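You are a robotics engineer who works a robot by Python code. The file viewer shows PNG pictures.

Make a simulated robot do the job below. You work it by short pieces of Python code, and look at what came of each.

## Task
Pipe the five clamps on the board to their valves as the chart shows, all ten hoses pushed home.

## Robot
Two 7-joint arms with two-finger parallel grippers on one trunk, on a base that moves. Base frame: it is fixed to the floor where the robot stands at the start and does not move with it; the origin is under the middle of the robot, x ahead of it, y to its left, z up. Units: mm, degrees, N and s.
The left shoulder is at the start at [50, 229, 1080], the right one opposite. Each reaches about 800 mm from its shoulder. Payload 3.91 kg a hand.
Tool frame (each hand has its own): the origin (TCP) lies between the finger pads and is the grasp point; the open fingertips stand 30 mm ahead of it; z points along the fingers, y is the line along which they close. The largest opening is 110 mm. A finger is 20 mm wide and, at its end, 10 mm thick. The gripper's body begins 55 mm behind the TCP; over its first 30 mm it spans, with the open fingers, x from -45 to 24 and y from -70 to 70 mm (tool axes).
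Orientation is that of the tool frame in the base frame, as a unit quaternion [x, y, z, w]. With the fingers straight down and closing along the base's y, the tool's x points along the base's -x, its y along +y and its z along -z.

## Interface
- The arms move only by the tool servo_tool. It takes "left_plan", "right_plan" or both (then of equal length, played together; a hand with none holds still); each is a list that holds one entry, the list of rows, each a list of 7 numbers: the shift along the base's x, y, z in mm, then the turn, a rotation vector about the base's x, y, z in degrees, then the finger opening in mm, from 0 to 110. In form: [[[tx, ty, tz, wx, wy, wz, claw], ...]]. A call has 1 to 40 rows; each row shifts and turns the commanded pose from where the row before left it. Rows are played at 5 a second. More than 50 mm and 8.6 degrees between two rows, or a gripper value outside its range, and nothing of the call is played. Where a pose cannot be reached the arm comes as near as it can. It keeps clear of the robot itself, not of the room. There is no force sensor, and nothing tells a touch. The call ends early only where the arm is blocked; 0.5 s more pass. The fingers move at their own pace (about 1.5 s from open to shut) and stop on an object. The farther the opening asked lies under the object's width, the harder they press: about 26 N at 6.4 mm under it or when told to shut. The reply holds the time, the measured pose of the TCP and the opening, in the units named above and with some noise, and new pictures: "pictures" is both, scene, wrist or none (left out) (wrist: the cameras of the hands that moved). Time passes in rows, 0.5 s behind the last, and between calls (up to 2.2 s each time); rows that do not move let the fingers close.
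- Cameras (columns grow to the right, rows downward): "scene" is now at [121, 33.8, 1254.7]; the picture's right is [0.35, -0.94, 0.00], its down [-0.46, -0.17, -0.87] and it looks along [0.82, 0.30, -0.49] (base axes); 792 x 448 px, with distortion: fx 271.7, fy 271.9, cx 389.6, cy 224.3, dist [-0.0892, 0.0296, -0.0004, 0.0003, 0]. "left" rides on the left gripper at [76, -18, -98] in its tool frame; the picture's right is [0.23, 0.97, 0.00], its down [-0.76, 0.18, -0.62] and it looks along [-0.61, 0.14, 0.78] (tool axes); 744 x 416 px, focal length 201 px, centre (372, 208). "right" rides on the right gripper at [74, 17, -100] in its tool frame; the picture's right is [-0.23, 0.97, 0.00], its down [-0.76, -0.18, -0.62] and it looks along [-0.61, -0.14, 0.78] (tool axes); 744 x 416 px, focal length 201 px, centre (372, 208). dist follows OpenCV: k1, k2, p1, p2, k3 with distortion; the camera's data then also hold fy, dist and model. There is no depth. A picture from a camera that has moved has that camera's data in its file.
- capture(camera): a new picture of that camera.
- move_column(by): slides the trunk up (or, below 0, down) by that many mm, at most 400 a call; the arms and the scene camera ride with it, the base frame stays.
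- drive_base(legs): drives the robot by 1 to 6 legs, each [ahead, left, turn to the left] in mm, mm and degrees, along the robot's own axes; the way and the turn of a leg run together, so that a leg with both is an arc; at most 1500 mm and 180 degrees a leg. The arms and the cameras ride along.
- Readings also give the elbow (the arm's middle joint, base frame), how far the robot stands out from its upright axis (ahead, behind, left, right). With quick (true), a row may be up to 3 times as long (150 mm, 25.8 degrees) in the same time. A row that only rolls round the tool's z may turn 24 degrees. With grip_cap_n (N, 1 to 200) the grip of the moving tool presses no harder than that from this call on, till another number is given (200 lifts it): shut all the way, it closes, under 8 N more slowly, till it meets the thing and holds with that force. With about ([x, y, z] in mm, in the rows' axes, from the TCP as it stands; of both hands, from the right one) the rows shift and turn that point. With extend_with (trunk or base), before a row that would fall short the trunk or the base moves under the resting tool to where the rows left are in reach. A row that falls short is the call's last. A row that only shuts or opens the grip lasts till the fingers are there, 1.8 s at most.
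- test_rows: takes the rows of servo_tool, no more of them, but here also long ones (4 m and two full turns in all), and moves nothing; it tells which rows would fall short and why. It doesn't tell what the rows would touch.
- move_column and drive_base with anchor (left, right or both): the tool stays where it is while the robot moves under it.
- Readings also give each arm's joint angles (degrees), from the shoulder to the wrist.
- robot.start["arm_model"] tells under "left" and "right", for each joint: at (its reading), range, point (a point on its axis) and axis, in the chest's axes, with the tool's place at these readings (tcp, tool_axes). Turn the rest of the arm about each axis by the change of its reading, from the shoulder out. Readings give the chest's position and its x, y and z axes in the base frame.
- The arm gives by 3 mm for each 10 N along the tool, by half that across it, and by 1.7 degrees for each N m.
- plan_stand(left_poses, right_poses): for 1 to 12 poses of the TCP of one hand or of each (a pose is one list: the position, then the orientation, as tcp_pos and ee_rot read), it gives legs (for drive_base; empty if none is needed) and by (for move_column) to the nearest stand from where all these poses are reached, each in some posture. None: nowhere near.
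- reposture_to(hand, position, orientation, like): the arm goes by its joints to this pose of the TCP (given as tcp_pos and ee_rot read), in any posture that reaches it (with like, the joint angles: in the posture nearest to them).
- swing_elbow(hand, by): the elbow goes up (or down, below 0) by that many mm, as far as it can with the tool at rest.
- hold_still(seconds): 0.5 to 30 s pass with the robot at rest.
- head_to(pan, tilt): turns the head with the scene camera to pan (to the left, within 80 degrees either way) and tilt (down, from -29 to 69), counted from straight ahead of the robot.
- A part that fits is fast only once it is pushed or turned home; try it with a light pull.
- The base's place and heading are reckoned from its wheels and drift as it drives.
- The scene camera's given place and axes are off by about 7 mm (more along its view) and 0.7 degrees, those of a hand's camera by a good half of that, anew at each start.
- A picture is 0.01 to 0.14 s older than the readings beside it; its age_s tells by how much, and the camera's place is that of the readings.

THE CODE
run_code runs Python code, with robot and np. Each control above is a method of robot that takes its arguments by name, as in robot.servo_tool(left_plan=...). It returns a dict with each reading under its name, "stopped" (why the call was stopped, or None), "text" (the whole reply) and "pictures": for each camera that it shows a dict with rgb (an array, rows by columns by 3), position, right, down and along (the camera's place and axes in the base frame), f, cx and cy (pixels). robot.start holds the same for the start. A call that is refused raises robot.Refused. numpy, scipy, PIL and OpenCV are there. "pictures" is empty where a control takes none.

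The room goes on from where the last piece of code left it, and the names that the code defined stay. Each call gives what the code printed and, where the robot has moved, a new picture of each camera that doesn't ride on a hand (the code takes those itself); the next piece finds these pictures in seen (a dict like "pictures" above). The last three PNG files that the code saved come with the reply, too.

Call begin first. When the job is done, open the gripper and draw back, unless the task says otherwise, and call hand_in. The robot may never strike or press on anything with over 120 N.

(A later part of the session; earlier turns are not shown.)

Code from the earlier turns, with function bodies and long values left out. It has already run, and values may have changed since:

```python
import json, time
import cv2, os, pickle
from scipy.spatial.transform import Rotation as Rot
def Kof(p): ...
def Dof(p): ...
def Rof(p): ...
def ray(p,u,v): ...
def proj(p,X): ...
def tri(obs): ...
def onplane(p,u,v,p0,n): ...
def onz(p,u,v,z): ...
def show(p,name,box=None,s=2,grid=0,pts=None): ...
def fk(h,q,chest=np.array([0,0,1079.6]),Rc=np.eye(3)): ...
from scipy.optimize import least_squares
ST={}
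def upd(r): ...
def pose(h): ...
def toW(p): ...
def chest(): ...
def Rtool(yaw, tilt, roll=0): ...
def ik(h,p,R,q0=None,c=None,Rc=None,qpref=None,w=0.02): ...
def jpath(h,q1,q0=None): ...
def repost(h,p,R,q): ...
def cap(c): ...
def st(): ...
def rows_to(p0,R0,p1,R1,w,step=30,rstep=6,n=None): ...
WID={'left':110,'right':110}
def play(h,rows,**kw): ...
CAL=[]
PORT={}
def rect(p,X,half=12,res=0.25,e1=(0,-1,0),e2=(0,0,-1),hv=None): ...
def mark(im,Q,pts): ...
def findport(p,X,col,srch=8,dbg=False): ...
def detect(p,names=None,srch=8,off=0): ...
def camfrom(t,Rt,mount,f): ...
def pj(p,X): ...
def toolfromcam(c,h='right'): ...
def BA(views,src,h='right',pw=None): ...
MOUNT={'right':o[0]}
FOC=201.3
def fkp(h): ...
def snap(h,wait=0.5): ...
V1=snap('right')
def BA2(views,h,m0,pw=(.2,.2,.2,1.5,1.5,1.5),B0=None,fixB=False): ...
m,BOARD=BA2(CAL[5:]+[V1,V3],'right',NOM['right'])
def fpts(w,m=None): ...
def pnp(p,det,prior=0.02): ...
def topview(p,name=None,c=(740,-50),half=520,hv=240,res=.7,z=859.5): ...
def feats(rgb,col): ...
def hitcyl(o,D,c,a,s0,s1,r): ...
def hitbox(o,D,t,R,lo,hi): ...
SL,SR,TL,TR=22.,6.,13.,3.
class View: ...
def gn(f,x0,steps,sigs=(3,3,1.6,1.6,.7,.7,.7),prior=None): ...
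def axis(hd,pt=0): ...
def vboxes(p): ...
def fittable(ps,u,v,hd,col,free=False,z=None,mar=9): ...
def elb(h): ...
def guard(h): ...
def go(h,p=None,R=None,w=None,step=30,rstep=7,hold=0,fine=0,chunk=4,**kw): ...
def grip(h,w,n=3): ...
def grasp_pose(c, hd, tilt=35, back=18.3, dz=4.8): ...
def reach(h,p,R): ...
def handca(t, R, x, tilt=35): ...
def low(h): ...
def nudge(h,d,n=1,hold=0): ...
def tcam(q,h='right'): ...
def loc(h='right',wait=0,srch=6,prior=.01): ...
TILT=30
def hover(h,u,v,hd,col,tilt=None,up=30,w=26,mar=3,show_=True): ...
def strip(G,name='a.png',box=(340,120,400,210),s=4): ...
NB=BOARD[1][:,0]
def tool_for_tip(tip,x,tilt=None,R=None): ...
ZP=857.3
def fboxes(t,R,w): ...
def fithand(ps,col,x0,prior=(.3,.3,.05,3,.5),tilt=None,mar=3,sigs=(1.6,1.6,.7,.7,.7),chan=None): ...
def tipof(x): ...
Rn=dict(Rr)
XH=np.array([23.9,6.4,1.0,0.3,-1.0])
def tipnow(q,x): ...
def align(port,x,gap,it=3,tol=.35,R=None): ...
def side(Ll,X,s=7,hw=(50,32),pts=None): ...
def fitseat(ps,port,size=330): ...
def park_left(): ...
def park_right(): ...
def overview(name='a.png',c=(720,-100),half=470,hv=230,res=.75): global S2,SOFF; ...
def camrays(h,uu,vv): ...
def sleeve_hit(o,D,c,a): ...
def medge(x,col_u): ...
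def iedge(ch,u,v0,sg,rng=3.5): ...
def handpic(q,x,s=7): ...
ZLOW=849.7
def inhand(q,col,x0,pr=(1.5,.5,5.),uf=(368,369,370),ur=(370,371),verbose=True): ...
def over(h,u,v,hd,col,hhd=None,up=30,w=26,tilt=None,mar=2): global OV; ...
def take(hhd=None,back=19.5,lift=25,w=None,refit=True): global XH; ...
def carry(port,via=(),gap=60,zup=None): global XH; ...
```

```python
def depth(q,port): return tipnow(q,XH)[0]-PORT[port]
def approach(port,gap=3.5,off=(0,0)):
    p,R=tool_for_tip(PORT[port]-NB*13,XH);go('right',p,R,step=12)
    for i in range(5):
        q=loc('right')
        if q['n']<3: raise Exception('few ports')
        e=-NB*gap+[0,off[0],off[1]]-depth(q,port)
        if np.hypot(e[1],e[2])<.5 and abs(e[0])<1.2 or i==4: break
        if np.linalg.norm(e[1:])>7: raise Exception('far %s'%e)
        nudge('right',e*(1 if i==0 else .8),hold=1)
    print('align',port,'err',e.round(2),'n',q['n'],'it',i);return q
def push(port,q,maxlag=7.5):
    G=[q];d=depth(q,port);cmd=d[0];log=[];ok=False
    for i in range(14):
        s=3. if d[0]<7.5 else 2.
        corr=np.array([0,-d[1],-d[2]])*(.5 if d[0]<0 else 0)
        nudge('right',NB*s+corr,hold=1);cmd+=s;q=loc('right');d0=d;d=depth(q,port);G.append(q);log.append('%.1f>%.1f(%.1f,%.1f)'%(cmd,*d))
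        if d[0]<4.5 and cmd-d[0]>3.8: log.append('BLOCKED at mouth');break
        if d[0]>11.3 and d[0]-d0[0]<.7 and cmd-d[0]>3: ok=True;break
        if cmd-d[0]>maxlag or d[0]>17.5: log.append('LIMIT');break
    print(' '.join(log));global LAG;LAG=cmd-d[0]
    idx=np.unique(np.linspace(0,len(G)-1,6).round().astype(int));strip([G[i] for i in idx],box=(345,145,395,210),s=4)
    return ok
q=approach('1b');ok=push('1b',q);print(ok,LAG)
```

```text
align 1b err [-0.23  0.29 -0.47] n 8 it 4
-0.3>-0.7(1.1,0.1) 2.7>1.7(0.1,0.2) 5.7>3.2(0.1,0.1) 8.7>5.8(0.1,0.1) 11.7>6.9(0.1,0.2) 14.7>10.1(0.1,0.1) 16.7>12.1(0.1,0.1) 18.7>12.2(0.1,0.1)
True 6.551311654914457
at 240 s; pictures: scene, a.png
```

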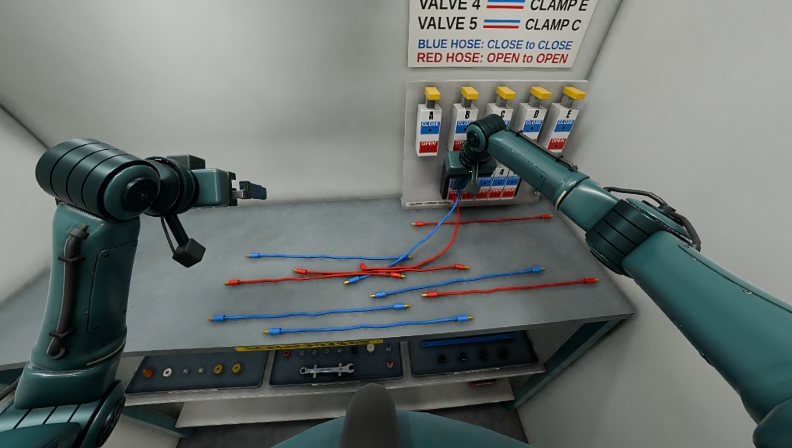

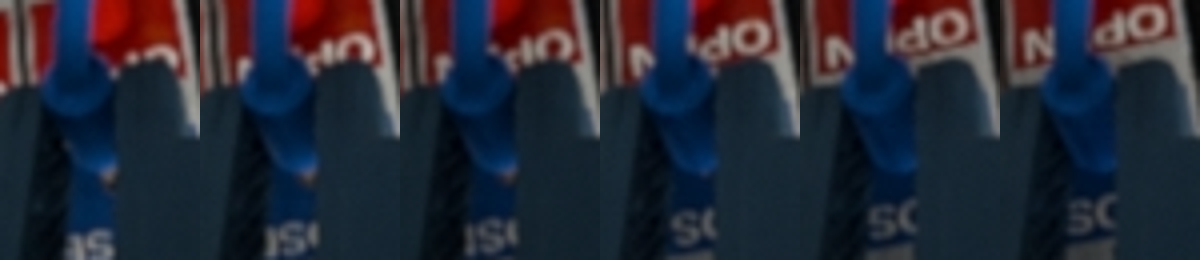

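```python
def pulltest(port,extra=2.):
    d0=depth(loc('right'),port)[0];nudge('right',-NB*(LAG+extra),2,hold=1);d1=depth(loc('right'),port)[0];nudge('right',NB*extra,hold=1)
    print('pull: %.1f -> %.1f'%(d0,d1));return d0-d1
def repush(port,back=3.5,n=3):
    global LAG
    grip('right',17,2);d=depth(loc('right'),port);print('free',d.round(1));nudge('right',NB*(13-back-d[0])+[0,-d[1],-d[2]],hold=1)
    w=grip('right',0,2);d=depth(loc('right'),port);log=['w%.1f %.1f'%(w,d[0])];cmd=d[0]
    for i in range(n):
        nudge('right',NB*2,hold=1);cmd+=2;d=depth(loc('right'),port);log.append('%.1f>%.1f'%(cmd,d[0]))
    LAG=cmd-d[0];print(' '.join(log))
def release(port,w=22):
    grip('right',w,2);q0=loc('right');nudge('right',[-14,0,22],2);nudge('right',[-25,0,30],2);q=loc('right',.5);print('n',q['n'])
    ims=[]
    for p in(q0,q):
        V=View(p,PORT[port],NB,port[1],[],5);b=V.box;k=330/max(b[2]-b[0],b[3]-b[1])
        im=np.array(show(p,None,box=b,s=k));uu,vv=np.meshgrid(b[0]+(np.arange(im.shape[1])+.5)/k-.5,b[1]+(np.arange(im.shape[0])+.5)/k-.5)
        D=np.stack([(uu-371.5)/FOC,(vv-207.5)/FOC,np.ones_like(uu)],-1).reshape(-1,3)@Rof(p).T;L=sleeve_hit(p['position'],D,PORT[port],NB).reshape(uu.shape)
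        im=(255*(im/255.)**.75).astype(np.uint8);im2=im.copy();im2[(L!=np.roll(L,1,0))|(L!=np.roll(L,1,1))]=(0,255,0)
        o=np.zeros((330,im.shape[1]*2,3),np.uint8);o[:im.shape[0]]=np.hstack([im,im2])[:330];ims.append(o[::-1,::-1])
    show(np.hstack(ims),'a.png',s=1)
pulltest('1b');repush('1b');pulltest('1b');release('1b')
park_right();overview('b.png')
```

```text
pull: 12.3 -> 12.1
free [11.9  0.2 -0.2]
w11.4 9.8 11.8>9.9 13.8>9.9 15.8>9.8
pull: 9.9 -> 9.8
n 9
elbow in [ 409. -437. 1158.] [ 410. -414. 1114.]
elbow in [ 370. -459. 1131.] [ 386. -425. 1092.]
off right [-0.5  3.2  1.2] 0.4
at 254 s; pictures: scene, a.png, b.png
```

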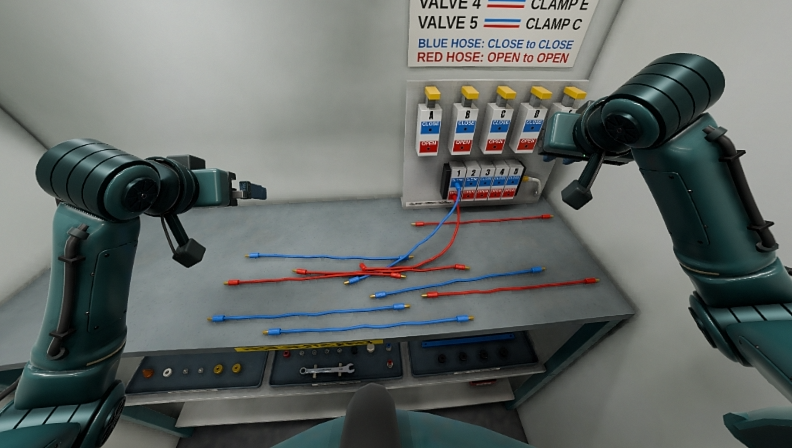

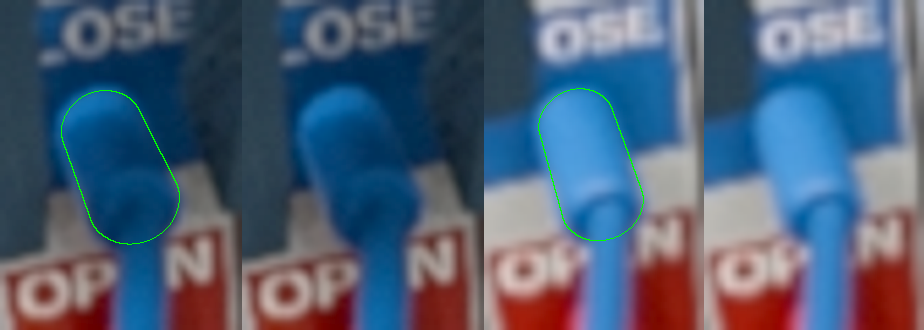

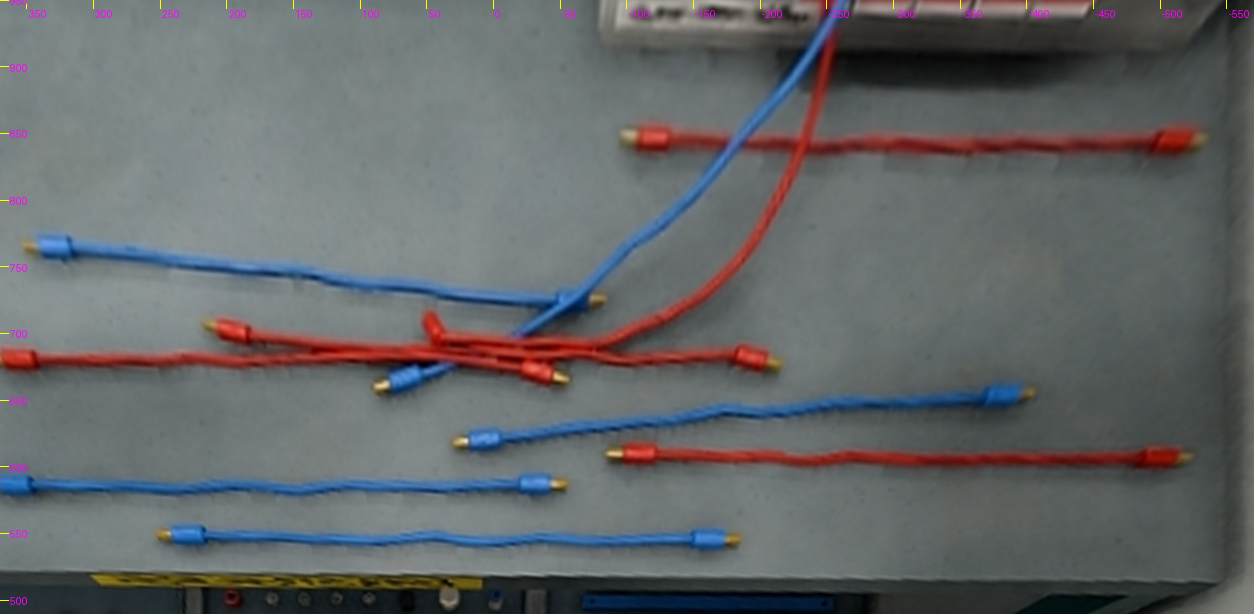

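```python
def guard(h):
    e=elb(h)
    if h=='right' and e[1]<-392:
        upd(robot.swing_elbow(hand=h,by=-float(min(70,max(25,(-372-e[1])*1.2)))));e2=elb(h)
        if e[1]<-425: print('elbow in',e.round(),e2.round())
        if e2[1]<-445: raise Exception('elbow near wall')
    elif e[2]<965 and e[0]>420:
        upd(robot.swing_elbow(hand=h,by=35));print('elbow up',e.round(),elb(h).round())
def park_right():
    p,R=fkp('right')
    if p[2]<1040: go('right',[min(p[0],760),p[1],1060],None,chunk=3)
    go('right',[690,-330,1150],Rtool(-35,45),chunk=3)
def lowgo(h,pt,R,**kw): return go(h,np.array(pt,float)-R@[10,0,30.],R,**kw)
R=Rtool(0,35)
lowgo('right',[780,-435,960],R,w=0,chunk=3);lowgo('right',[856,-435,900],R,fine=1);st()
V=snap('right');print('hose at',onz(V,*proj(V,[842,-435,855])[0],855))
show(V,'a.png',box=(240,50,500,215),s=3,pts=proj(V,[[842,-435,855],[856,-435,851]]))
```

```text
elbow in [ 345. -455. 1089.] [ 367. -386. 1025.]
left [ 650.   259.3 1129.5] z [ 0.77 -0.   -0.64] w 109.9 q [34.2, 27.7, -13.3, 128.3, 22.8, -103.7, 27.2] elb [ 372.  387. 1010.]
right [ 848.  -434.8  931.7] z [ 0.57  0.   -0.82] w 0.0 q [56.9, 22.4, 4.2, 33.5, 21.6, -60.2, -23.4] elb [ 456. -327. 1092.]
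t 261.1 out [715.0, 295.0, 435.0, 515.0] base [140.7, 63.9, 17.6] chest [ 153.7   16.7 1231.3]
hose at [ 842. -435.  855.]
at 262 s; pictures: scene, a.png
```

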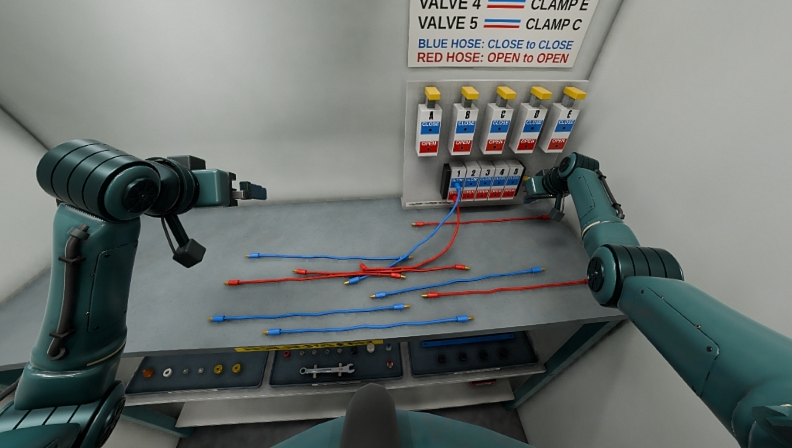

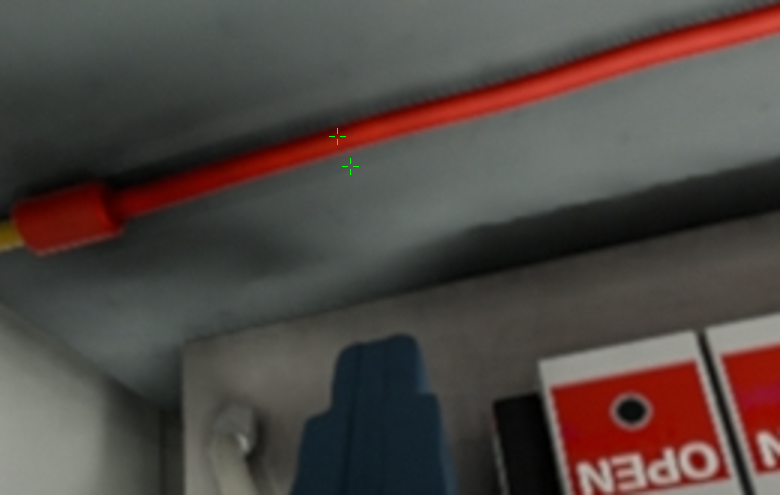

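```python
def go(h,p=None,R=None,w=None,step=30,rstep=7,hold=0,fine=0,chunk=4,**kw):
    p0,R0=fkp(h)
    p=p0 if p is None else np.array(p,float);R=R0 if R is None else R
    if w is not None: WID[h]=w
    rows=rows_to(p0,R0,p,R,WID[h],step,rstep)+[[0,0,0,0,0,0,float(WID[h])]]*hold
    i=0
    while i<len(rows):
        ch=chunk if step>=20 else 8
        if h=='right' and elb(h)[1]<-345: ch=max(1,ch//3)
        if hold or step<8: ch=40
        r=play(h,rows[i:i+ch],**kw);i+=ch
        if r.get('stopped'): st();raise Exception('stopped')
        if step>=8 and not hold: guard(h)
    for i in range(fine):
        p1,R1=fkp(h)
        if np.linalg.norm(p1-p)<.6 and Rot.from_matrix(R1@R.T).magnitude()<.005: break
        if np.linalg.norm(p1-p)>6: break
        r=play(h,rows_to(p1,R1,p,R,WID[h])+[[0,0,0,0,0,0,float(WID[h])]])
    p1,R1=fkp(h);e=np.linalg.norm(p1-p);ea=Rot.from_matrix(R1@R.T).magnitude()*57.3
    if e>4 or ea>1.5: print('off',h,(p1-p).round(1),round(ea,1))
    return r
lowgo('right',[855,-435,862],R,step=12,fine=1);lowgo('right',[855,-435,851.5],R,step=5)
lowgo('right',[740,-425,851.5],R,step=7)
nudge('right',[12,0,12],2);nudge('right',[0,0,70],3)
go('right',[700,-360,1050],Rtool(-50,35));overview('a.png',c=(740,-300),half=270,hv=160,res=.7)
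```

```text
at 273 s; pictures: scene, a.png
```

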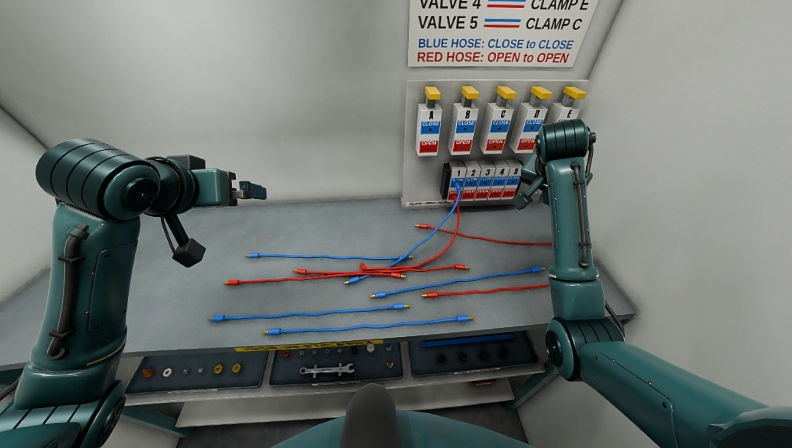

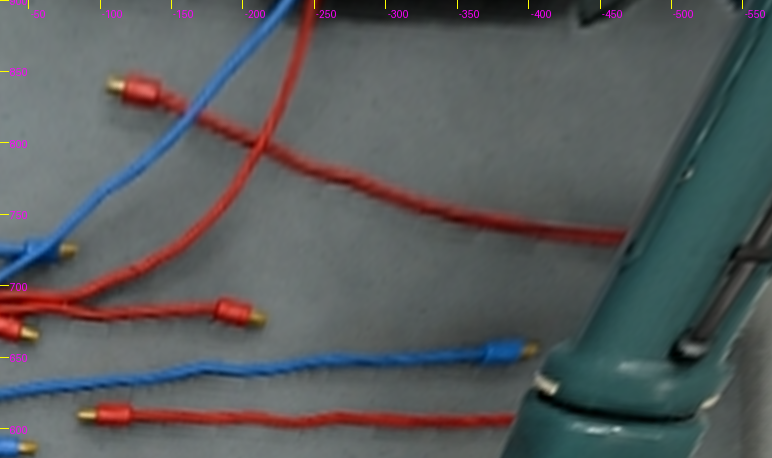

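```python
go('right',[660,-120,1030],Rtool(45,10),w=26);V=snap('right');topview(V,'b.png',c=(700,0),half=220,hv=110,res=.36,z=ZP)
go('right',[670,-170,1010],Rtool(-40,30))
over('right',678,-203,-105,'r',hhd=-92)
```

```text
off right [ 17.2 -95.7   9.1] 39.1
reach (array([  35.,   -7.,  -14.,   69.,  -28., -112.,   98.]), np.float64(0.0), array([ 399., -166.,  990.]))
off right [-2.8  0.4  4.3] 9.8
fit [ 679.  -201.7  857.3] -99.7 77
at 284 s; pictures: scene, b.png, a.png
```

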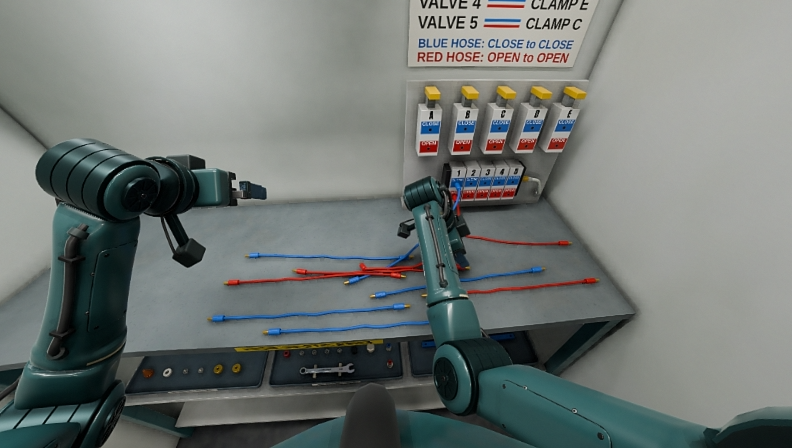

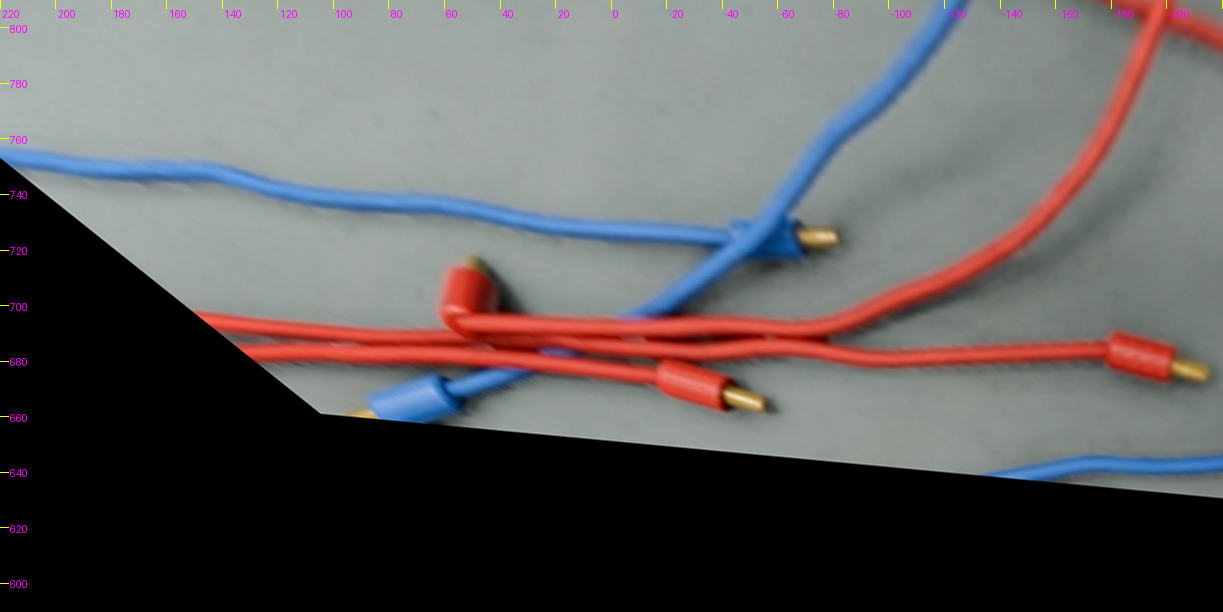

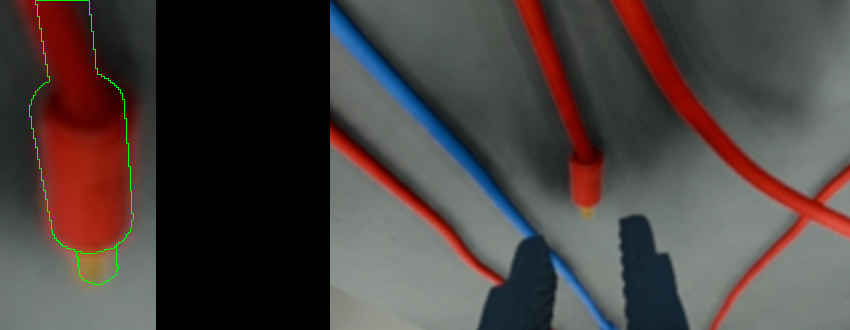

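```python
def go(h,p=None,R=None,w=None,step=30,rstep=7,hold=0,fine=0,chunk=4,**kw):
    p0,R0=fkp(h)
    p=p0 if p is None else np.array(p,float);R=R0 if R is None else R
    if w is not None: WID[h]=w
    for attempt in range(5):
        p0,R0=fkp(h)
        rows=rows_to(p0,R0,p,R,WID[h],step,rstep);n=len(rows);rows+=[[0,0,0,0,0,0,float(WID[h])]]*hold
        rv=Rot.from_matrix(R@R0.T).as_rotvec();i=0;short=False
        while i<len(rows):
            ch=chunk if step>=20 else 8
            if h=='right' and elb(h)[1]<-345: ch=max(1,ch//3)
            if hold or step<8: ch=40
            r=play(h,rows[i:i+ch],**kw);i+=ch
            if r.get('stopped'): st();raise Exception('stopped')
            fr=min(i,n)/n;p1,R1=fkp(h)
            if np.linalg.norm(p1-(p0+(p-p0)*fr))>7 or Rot.from_matrix(R1@(Rot.from_rotvec(rv*fr).as_matrix()@R0).T).magnitude()>.035: short=True;break
            if step>=8 and not hold: guard(h)
        if not short: break
        q=ST[h+'_joint angles'];print('short',q,r['text'].split('time_s')[0][:200].replace('\n',' '))
        if q[5]<-108 and (h=='left' or elb(h)[1]>-370): upd(robot.swing_elbow(hand=h,by=35))
        elif attempt>0: raise Exception('short')
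    else: raise Exception('short')
    for i in range(fine):
        p1,R1=fkp(h)
        if np.linalg.norm(p1-p)<.6 and Rot.from_matrix(R1@R.T).magnitude()<.005: break
        r=play(h,rows_to(p1,R1,p,R,WID[h])+[[0,0,0,0,0,0,float(WID[h])]])
    return r
def _lab(s,c,a):
    b=getattr(s,'hose',None);b=a if b is None else b
    T=np.stack([s.tb,np.minimum(np.minimum(hitcyl(s.o,s.D,c,a,-SL+.7,-.7,SR),hitcyl(s.o,s.D,c,a,-SL,0,SR-.7)),hitcyl(s.o,s.D,c-a*SL,b,-25,1,3)),np.minimum(hitcyl(s.o,s.D,c,a,0,TL-1.2,TR),hitcyl(s.o,s.D,c,a,0,TL,TR-.8))])
    return T.argmin(0).reshape(s.sh)
View.lab=_lab
def fittable(ps,u,v,hd,col,free=False,z=None,mar=9):
    z=ZP if z is None else z
    Vs=[View(p,np.array([u,v,z]),axis(hd),col,vboxes(p),mar) for p in ps]
    def ca(x):
        a=axis(x[2],x[5] if free else .7)
        for V in Vs: V.hose=axis(x[2]+x[3],3)
        return np.array([x[0],x[1],x[4] if free else z])+a*SL/2,a
    a=axis(hd);x0=[u-a[0]*SL/2,v-a[1]*SL/2,hd,0]+([z,0] if free else [])
    x,e=gn(lambda x,sg:np.concatenate([V.res(*ca(x),sg) for V in Vs]),x0,[.3,.3,1.2,2,.3,1.2][:len(x0)],prior=[.01,.01,.01,.03,.1,.05][:len(x0)])
    c,a=ca(x);return c,a,x,e,np.hstack([V.pic(c,a) for V in Vs])
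st();upd(robot.swing_elbow(hand='right',by=60));st()
over('right',679,-202,-104,'r',hhd=-98)
```

```text
left [ 650.1  259.4 1129.5] z [ 0.77 -0.   -0.64] w 109.9 q [34.4, 27.7, -13.3, 128.3, 22.9, -103.8, 27.2] elb [ 377.  389. 1012.]
right [ 679.  -179.2  914.4] z [-0.02 -0.5  -0.87] w 26.2 q [35.5, -20.6, 5.0, 72.6, -52.2, -107.3, 84.4] elb [ 393. -103. 1005.]
t 284.1 out [581.0, 295.0, 435.0, 295.0] base [140.7, 63.9, 17.6] chest [ 154.7   17.9 1230.4]
left [ 650.1  259.4 1129.5] z [ 0.77 -0.   -0.64] w 109.9 q [34.4, 27.7, -13.3, 128.3, 22.9, -103.8, 27.2] elb [ 377.  389. 1012.]
right [ 678.9 -179.1  914.4] z [-0.02 -0.5  -0.87] w 26.2 q [35.5, -20.7, 5.0, 72.6, -52.2, -107.3, 84.4] elb [ 393. -103. 1005.]
t 284.6 out [581.0, 295.0, 435.0, 295.0] base [140.7, 63.9, 17.6] chest [ 154.7   17.9 1230.4]
reach (array([  37.,  -10.,  -10.,   65.,  -32., -112.,  102.]), np.float64(0.0), array([ 407., -154., 1000.]))
fit [ 679.  -201.4  857.4] -104.4 39
at 286 s; pictures: scene, a.png
```

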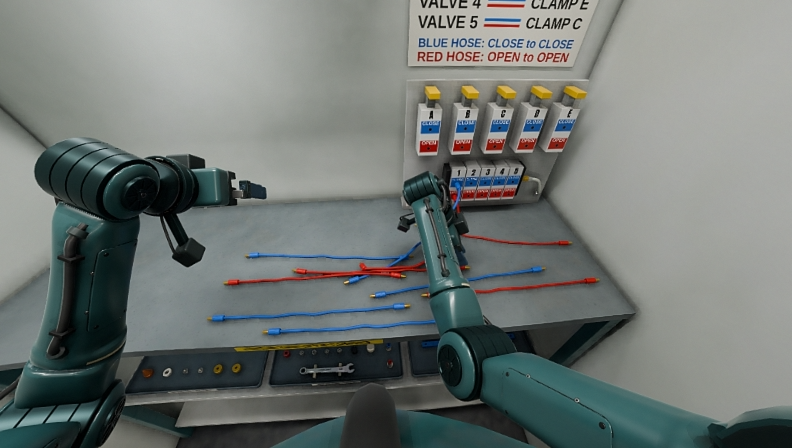

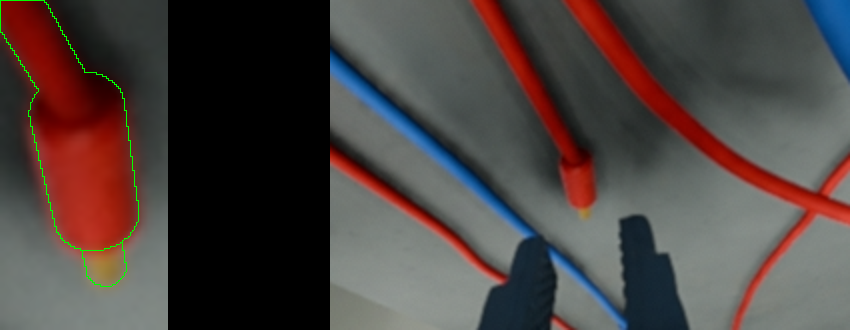

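```python
take(hhd=-98,back=21.5);st()
```

```text
refit [ 678.6 -201.2  857.4] -104.2 31
low [ 683.2 -180.   850. ] want [ 683.3 -180.3  849.8]
w 11.5 11.5
inhand [21.9  7.3 -3. ] tip [34.9  5.8  0.4] F 187.9/40 188.8/43 189.7/51 R 163.8/107 164.3/109 res 1.9
left [ 650.1  259.4 1129.5] z [ 0.77 -0.   -0.64] w 109.9 q [34.5, 27.7, -13.3, 128.3, 22.9, -104.0, 27.2] elb [ 374.  386. 1014.]
right [ 685.2 -175.1  905.4] z [-0.07 -0.5  -0.87] w 11.5 q [38.4, -19.3, 4.8, 66.4, -49.8, -108.5, 93.1] elb [ 403. -108. 1012.]
t 291.6 out [594.0, 295.0, 435.0, 295.0] base [140.7, 63.9, 17.6] chest [ 154.7   17.9 1229.6]
at 292 s; pictures: scene, a.png
```

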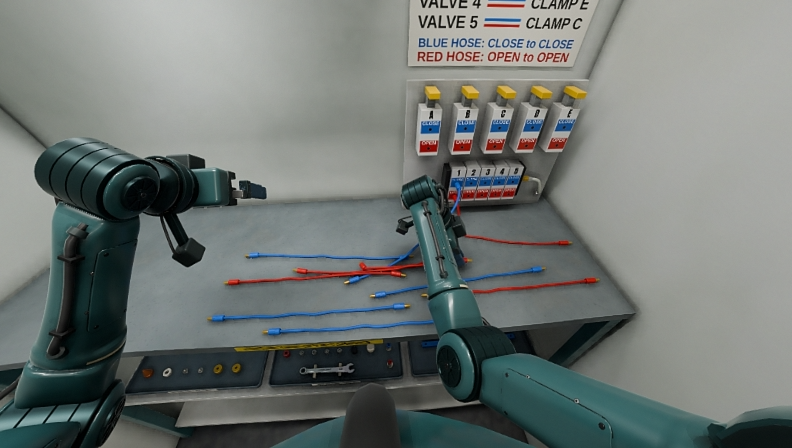

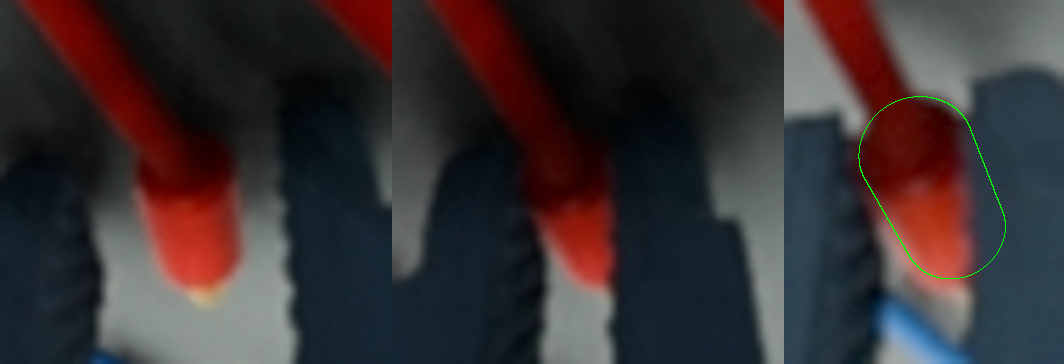

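```python
XH[2]=0
carry('2r',via=[([685,-215,960],-85),([700,-280,975],-35)]);st()
```

```text
few ports ['5r']
inhand [22.   7.3 -1.2] tip [35.   6.7  0.4] F 188.8/51 189.4/48 189.8/45 R 163.7/128 164.3/130 res 0.7
n 1
left [ 650.1  259.4 1129.5] z [ 0.77 -0.   -0.64] w 109.9 q [34.4, 27.7, -13.3, 128.3, 22.9, -103.9, 27.2] elb [ 373.  388. 1012.]
right [ 772.1 -259.4  950. ] z [ 0.5  -0.01 -0.87] w 11.5 q [35.8, 5.4, 2.8, 81.8, 4.5, -87.9, -2.4] elb [ 403. -242.  994.]
t 298.6 out [639.0, 295.0, 435.0, 338.0] base [140.7, 63.9, 17.6] chest [ 154.7   17.9 1230. ]
at 299 s; pictures: scene, a.png
```

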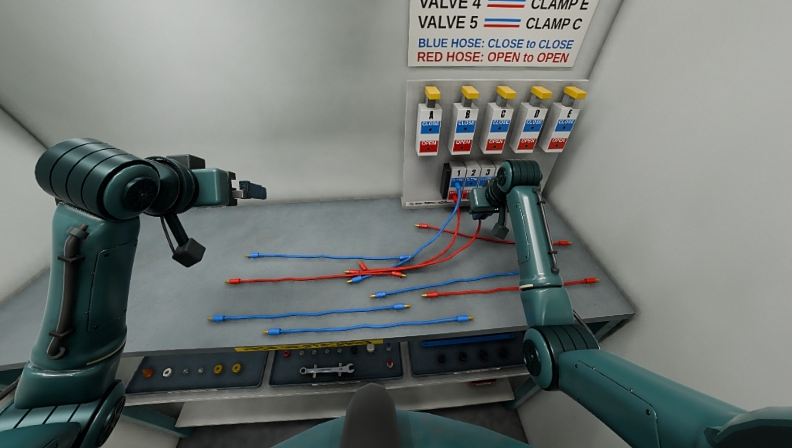

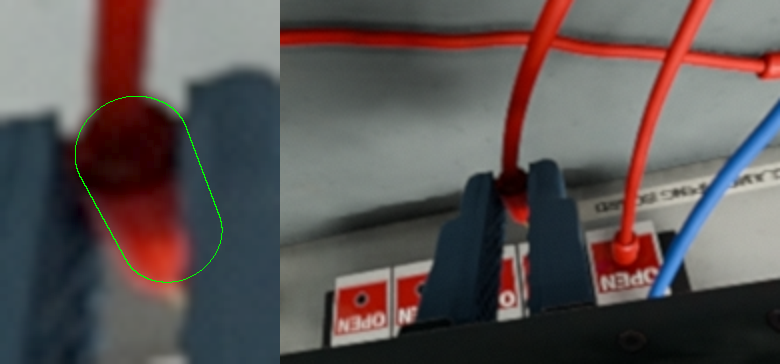

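```python
E1=-BOARD[1][:,1];E2=-BOARD[1][:,2]
def ownmask(p,Q):
    t,R=p['fk'];w=p['w'];D=(Q-p['position']).reshape(-1,3);tb=np.full(len(D),1e9)
    bx=[(t,R,[-50,-76,-140],[27,76,-53])]
    for s in(-1,1):
        for y0,y1,z1 in((w/2-1,w/2+11.5,31),(w/2-1,w/2+17.5,11)): bx.append((t,R,[-11,min(s*y0,s*y1),-56],[11,max(s*y0,s*y1),z1]))
    for b in bx: tb=np.minimum(tb,hitbox(p['position'],D,*b))
    uv=pj(p,Q.reshape(-1,3));ins=(uv[:,0]>2)&(uv[:,0]<741)&(uv[:,1]>2)&(uv[:,1]<413)&(D@p['along']>1)
    return ((tb>1)&ins).reshape(Q.shape[:2])
RES=.4
REF=[]
for v in CAL+[V1]:
    v=dict(v);d=detect(v) if 'fk' in v else v['det']
    if len(d)<7: continue
    v.update(cx=371.5,cy=207.5) if 'fk' not in v else None
    q=pnp(v,d,.003)[0];q['fk']=tcam(q);q['w']=110;q['det']=d;REF.append(q)
TEX={};PATCH=[]
for k in PORT:
    ims=[];ws=[]
    for q in REF:
        im,Q=rect(q,PORT[k],24,RES,E1,E2);mk=ownmask(q,Q);dz=(PORT[k]-q['position'])@q['along']
        if k in q['det']: ims.append(im.astype(float));ws.append(mk*(150/dz)**6)
    W=np.array(ws)[...,None];TEX[k]=((np.array(ims)*W).sum(0)/(W.sum(0)+1e-9)).astype(np.uint8)
show(np.vstack([np.hstack([TEX[n+c] for n in 'ABCDE12345']) for c in 'br']),'a.png',s=1.2)
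def lin(a): return (a/255.)**2.2*255
q=snap('right',0)
for nm,p in(('now',q),('first',Rn)):
    print(nm,[[round(float(iedge(lin(p['rgb'][...,c].astype(float))*sg,u,189.5,1)[0]),1) for u in(368,369,370)] for c,sg in((0,-1 if nm=='now' else 1),(1,1),(2,1))],[round(float(iedge(lin(p['rgb'][...,1].astype(float)),u,163.5,-1)[0]),1) for u in(370,371)])
```

```text
now [[190.6, 190.9, 191.1], [189.1, 189.7, 190.2], [189.2, 189.8, 190.2]] [163.1, 163.5]
first [[189.3, 189.8, 189.9], [189.7, 190.1, 190.3], [189.8, 190.1, 190.3]] [162.7, 163.2]
at 299 s; pictures: a.png
```

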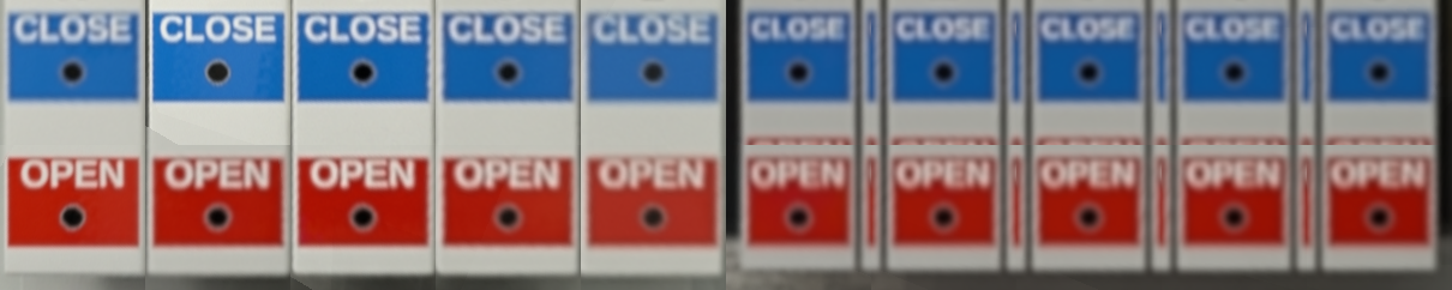

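```python
def gray(im): return im.min(2).astype(np.float32)
PATCH={}
for k in PORT:
    cl=k[0] in 'ABCDE';T=gray(TEX[k]);L=[]
    for (a,b,ha,hb) in ([(-10,-13.6,8,6),(10,-13.6,8,6),(0,-13.6,6,6)] if cl else [(-9.6,-13.6,7.2,6),(9.6,-13.6,7.2,6),(0,-13.6,6,6),(-14.8,10,4.8,4.8),(14.8,10,4.8,4.8)]):
        i,j,hi,hj=[int(round(z/RES)) for z in(24+a,24+b,ha,hb)];L.append((i,j,hi,hj,T[j-hj:j+hj+1,i-hi:i+hi+1]))
    PATCH[k]=L
def labels(p,sr=4.,thr=.88):
    X=[];U=[];m=int(sr/RES);pad=m+2
    for k in PORT:
        c=(PORT[k]-p['position'])@Rof(p)
        if c[2]<40 or c[2]>420: continue
        im,Q=rect(p,PORT[k],24+pad*RES,RES,E1,E2);mk=ownmask(p,Q)
        if mk.mean()<.05: continue
        g=gray(im)
        for i,j,hi,hj,T in PATCH[k]:
            i+=pad;j+=pad
            if not mk[j-hj:j+hj+1,i-hi:i+hi+1].all(): continue
            r=cv2.matchTemplate(g[j-hj-m:j+hj+m+1,i-hi-m:i+hi+m+1],T,cv2.TM_CCOEFF_NORMED);b,a=np.unravel_index(r.argmax(),r.shape)
            if r[b,a]<thr or not(0<a<2*m and 0<b<2*m): continue
            da=.5*(r[b,a-1]-r[b,a+1])/(r[b,a-1]-2*r[b,a]+r[b,a+1]);db=.5*(r[b-1,a]-r[b+1,a])/(r[b-1,a]-2*r[b,a]+r[b+1,a])
            X.append(Q[j,i]);U.append(pj(p,Q[j,i]+E1*(a+da-m)*RES+E2*(b+db-m)*RES))
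    return X,U
USED={'1r','1b'}
def loc(h='right',wait=0,srch=6,v=None):
    v=snap(h,wait) if v is None else v
    d=detect(v,[k for k in PORT if k not in USED],srch=srch);X,U=labels(v)
    wt=[1.]*len(X)+[2.]*len(d);X=np.array(X+[PORT[k] for k in d]);U=np.array(U+list(d.values()));wt=np.array(wt)[:,None]
    if len(X)<3: print('few marks',len(X));v['n']=len(X);v['fk0']=v['fk'];return v
    t,R=v['fk']
    def mk(x): return t+x[:3],Rot.from_rotvec(np.radians(x[3:])).as_matrix()@R
    s=least_squares(lambda x:np.r_[((pj(camfrom(*mk(x),MOUNT[h],FOC),X)-U)*wt).ravel(),x*[.1,.1,.1,1,1,1]],np.zeros(6),loss='cauchy',f_scale=.3)
    q=dict(v);q['fk0']=v['fk'];q['fk']=mk(s.x);q.update(camfrom(*q['fk'],MOUNT[h],FOC))
    r=np.linalg.norm(pj(q,X)-U,axis=1);q['n']=int((r<.5).sum());q['e']=np.median(r);q['N']=len(X);q['x']=s.x;return q
t0=time.time();q=loc();print(q['n'],q['N'],q['e'],q['x'],time.time()-t0)
XH=np.array([22,7.35,-.5,.4,0])
q=approach('2r');print(q['n'],q['N'],q['e'],q['x']);ok=push('2r',q);print(ok,LAG)
```

```text
5 5 0.09436553128348457 [-0.48 -1.71  0.94  0.02 -0.01 -0.06] 2.1583549976348877
align 2r err [ 0.24  0.07 -0.2 ] n 15 it 4
15 15 0.10796272875724397 [-0.05 -1.38  0.68  0.02 -0.05 -0.08]
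-0.7>-0.4(-0.2,0.2) 2.3>1.8(0.0,0.2) 5.3>4.9(-0.0,0.2) 8.3>6.2(-0.1,0.2) 11.3>7.4(-0.1,0.1) 14.3>10.8(-0.1,0.2) 16.3>11.9(-0.1,0.1) 18.3>12.1(-0.1,0.1)
True 6.19913813282119
at 308 s; pictures: scene, a.png
```

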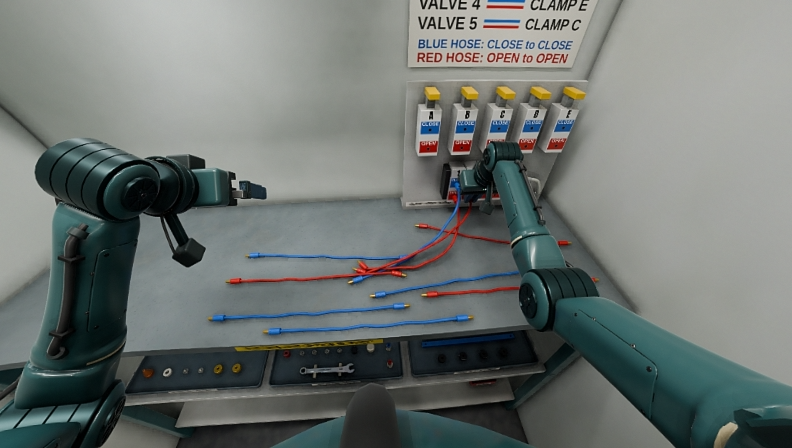

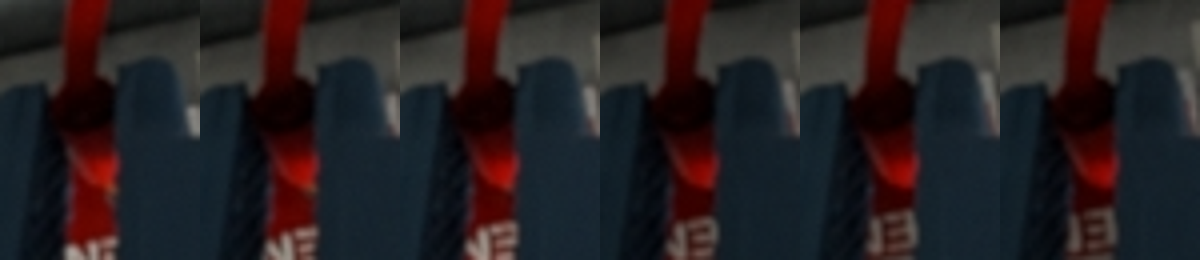

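```python
pulltest('2r',2.5);release('2r');USED.add('2r');park_right();overview('b.png')
```

```text
pull: 12.1 -> 12.1
n 30
at 315 s; pictures: scene, a.png, b.png
```

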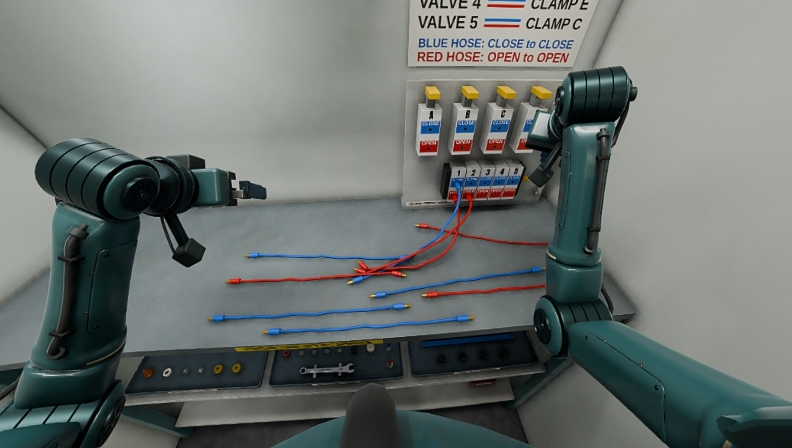

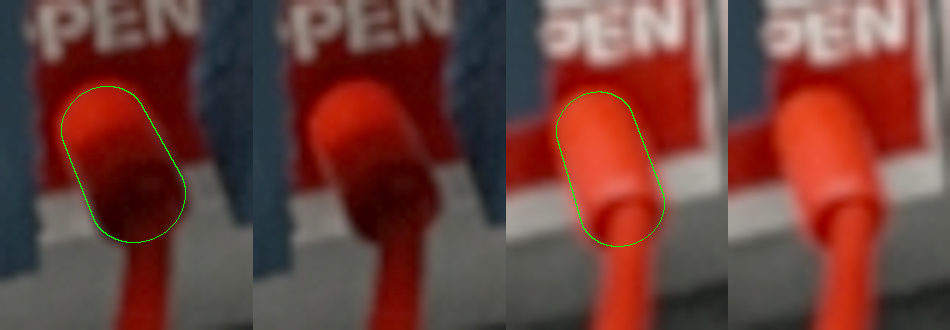

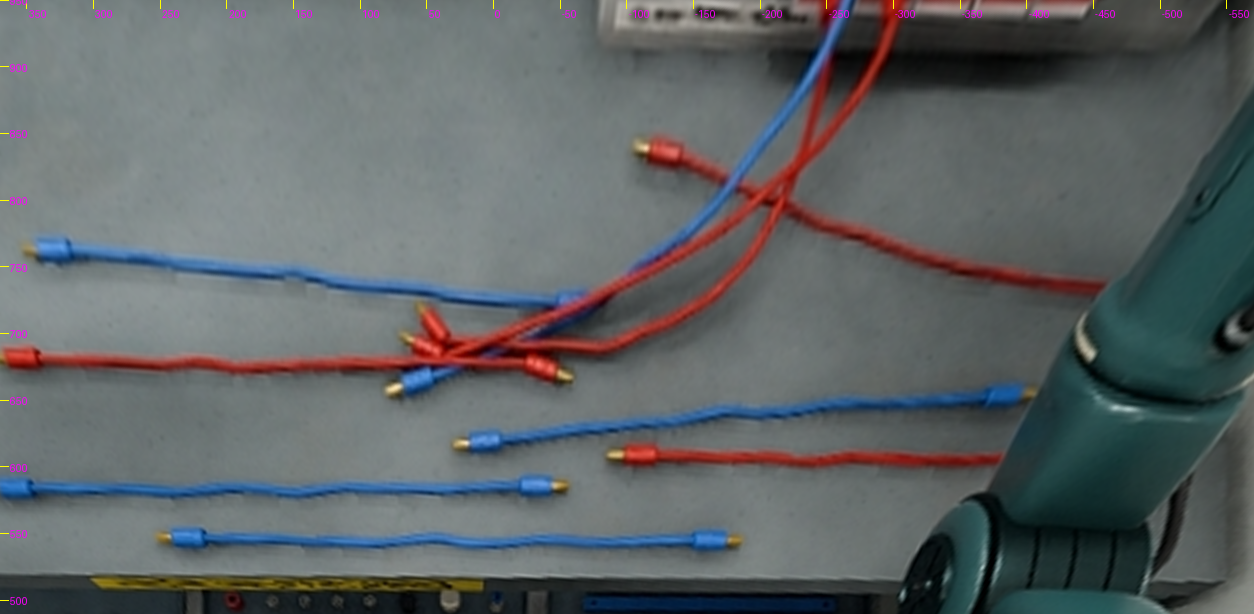

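```python
print(reach('left',*grasp_pose([640,-230,ZP],-60,30)),reach('left',*grasp_pose([690,-260,ZP],-50,30)))
over('left',669,-46,-108,'r',w=22,hhd=-105);st()
```

```text
(array([ 46., -20., -59.,  55.,  30., -65.,  -1.]), np.float64(0.0), array([ 415.,  125., 1038.])) (array([ 65., -20., -90.,  45.,  57., -49.,  21.]), np.float64(30.0), array([ 462.,  123., 1111.]))
reach (array([ 49.,  -0., -43.,  56.,  60., -85., -70.]), np.float64(0.0), array([ 447.,  231., 1038.]))
fit [670.9 -44.3 857.4] -109.6 199
left [676.3 -22.4 914.5] z [-0.13 -0.48 -0.87] w 21.4 q [52.3, 1.5, -46.5, 59.4, 63.6, -86.6, -66.0] elb [ 457.  242. 1050.]
right [ 691.8 -326.4 1150.3] z [ 0.57 -0.41 -0.71] w 22.6 q [43.8, 9.1, 1.2, 110.4, -16.9, -113.9, 17.9] elb [ 434. -259. 1022.]
t 322.1 out [598.0, 295.0, 295.0, 383.0] base [140.7, 63.9, 17.6] chest [ 154.2   15.4 1229.1]
at 322 s; pictures: scene, a.png
```

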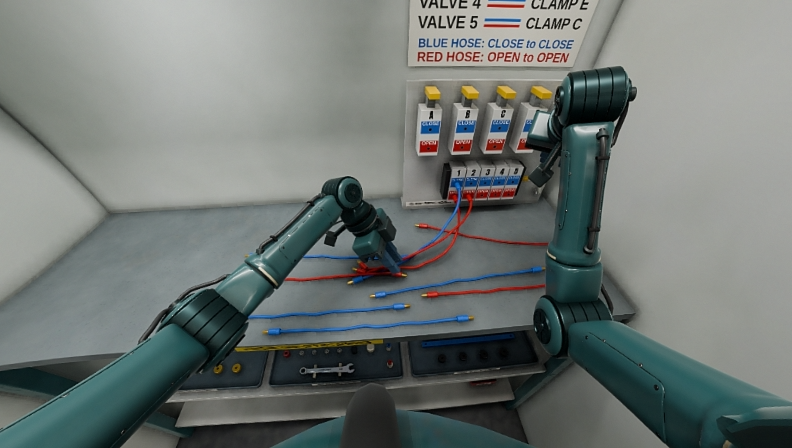

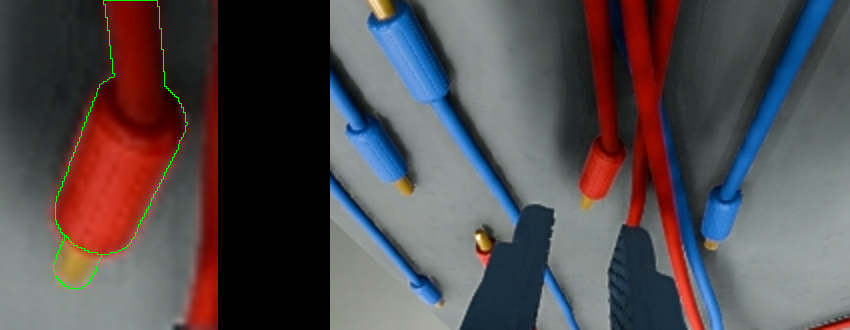

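```python
def take(hhd=None,back=21,lift=25,w=None,refit=True,side=0,z=None):
    global XH,HELD
    h=OV['h'];c=OV['c'];hd=OV['hd'];col=OV['col'];tilt=OV['tilt'];hhd=hd if hhd is None else hhd
    zl=z or {'right':849.7,'left':850.4}[h]
    def gp(c,hd):
        b=back-4;piv=c-axis(hd)*b;p,R=grasp_pose(piv+axis(hhd)*b,hhd,tilt,back=back,dz=c[2]-zl);return p+R[:,1]*side,R
    p,R=gp(c,hd);go(h,p+[0,0,15],R,step=12,w=w)
    if refit:
        V=snap(h);c2,a,x,e,im=fittable([V],c[0],c[1],hd,col,mar=2);print('refit',c2.round(1),round(x[2],1),round(e))
        if np.linalg.norm(c2-c)<4: c=c2;hd=x[2]
    p,R=gp(c,hd);go(h,p+[0,0,6],R,step=6,fine=1);go(h,p,R,step=3,hold=1)
    print('low',low(h).round(1),'want',(p+R@[10,0,30]).round(1))
    g0=snap(h,0);wd=grip(h,0);g1=snap(h,0);nudge(h,[0,0,lift],4);g2=snap(h);print('w',wd,g2['w']);HELD=dict(back=back,tilt=tilt)
    bx=(335,140,405,205) if h=='right' else (330,135,400,200)
    ims=[np.array(show(g,None,box=bx,s=5.6)) for g in(g0,g1)]
    if h=='right' and g2['w']>9 and tilt==TILT:
        XH=inhand(g2,col,[back,7.4,0,.4,0]);ims.append(handpic(g2,XH))
    else: ims.append(np.array(show(g2,None,box=bx,s=5.6)))
    show(np.hstack([i[:364] for i in ims]),'a.png',s=1)
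def place(h,u,v,hd,zc=25,via=(),w=24,up=90):
    # sets the held plug down with its sleeve's front at (u,v)
    p,R=grasp_pose([u,v,ZP],hd,HELD['tilt'],back=HELD['back'],dz=ZP-851.8)
    for pv,hv in via: go(h,pv,Rtool(hv,HELD['tilt']),step=14,rstep=5)
    go(h,p+[0,0,zc],R,step=12,rstep=5);print('w',ST[h+'_width']);go(h,p,R,step=7,hold=1);grip(h,w,2);nudge(h,[0,0,25],3);nudge(h,[0,0,up-25],3)
print(reach('left',*grasp_pose([678,-190,ZP],-80,30)))
take(hhd=-108,back=14,w=20,side=-2.5,lift=12)
```

```text
(array([ 51., -20., -45.,  42.,  42., -68., -40.]), np.float64(0.0), array([ 435.,  130., 1058.]))
refit [670.3 -44.7 857.4] -109.7 97
low [674.3 -29.6 854.5] want [672.6 -30.7 850.4]
w 11.4 11.4
at 329 s; pictures: scene, a.png
```

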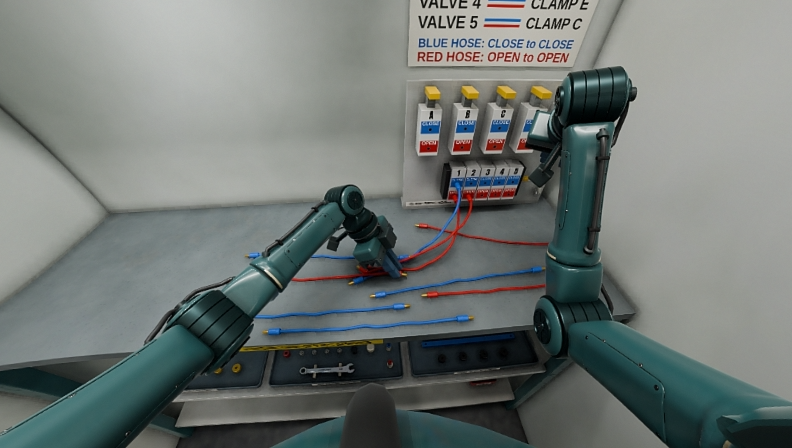

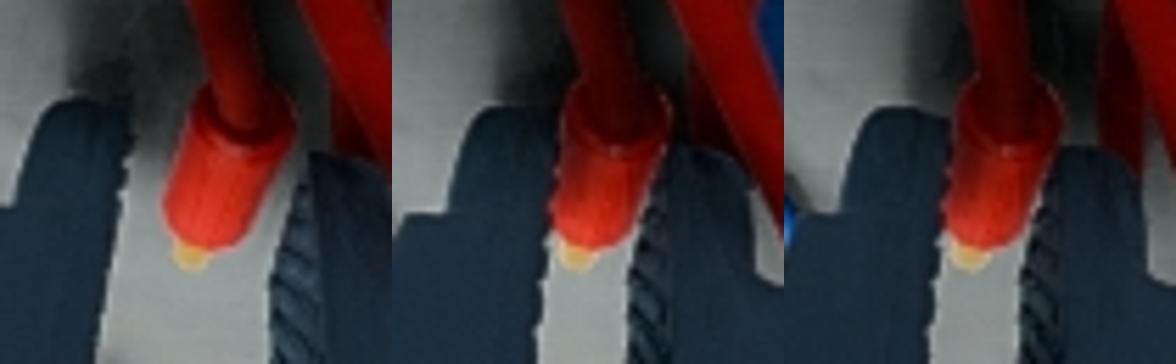

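```python
place('left',680,-195,-80,zc=14,via=[([668,-90,897],-98)])
go('left',[660,60,1040],Rtool(-50,35));park_left();overview('b.png')
```

```text
w 11.4
at 341 s; pictures: scene, b.png
```

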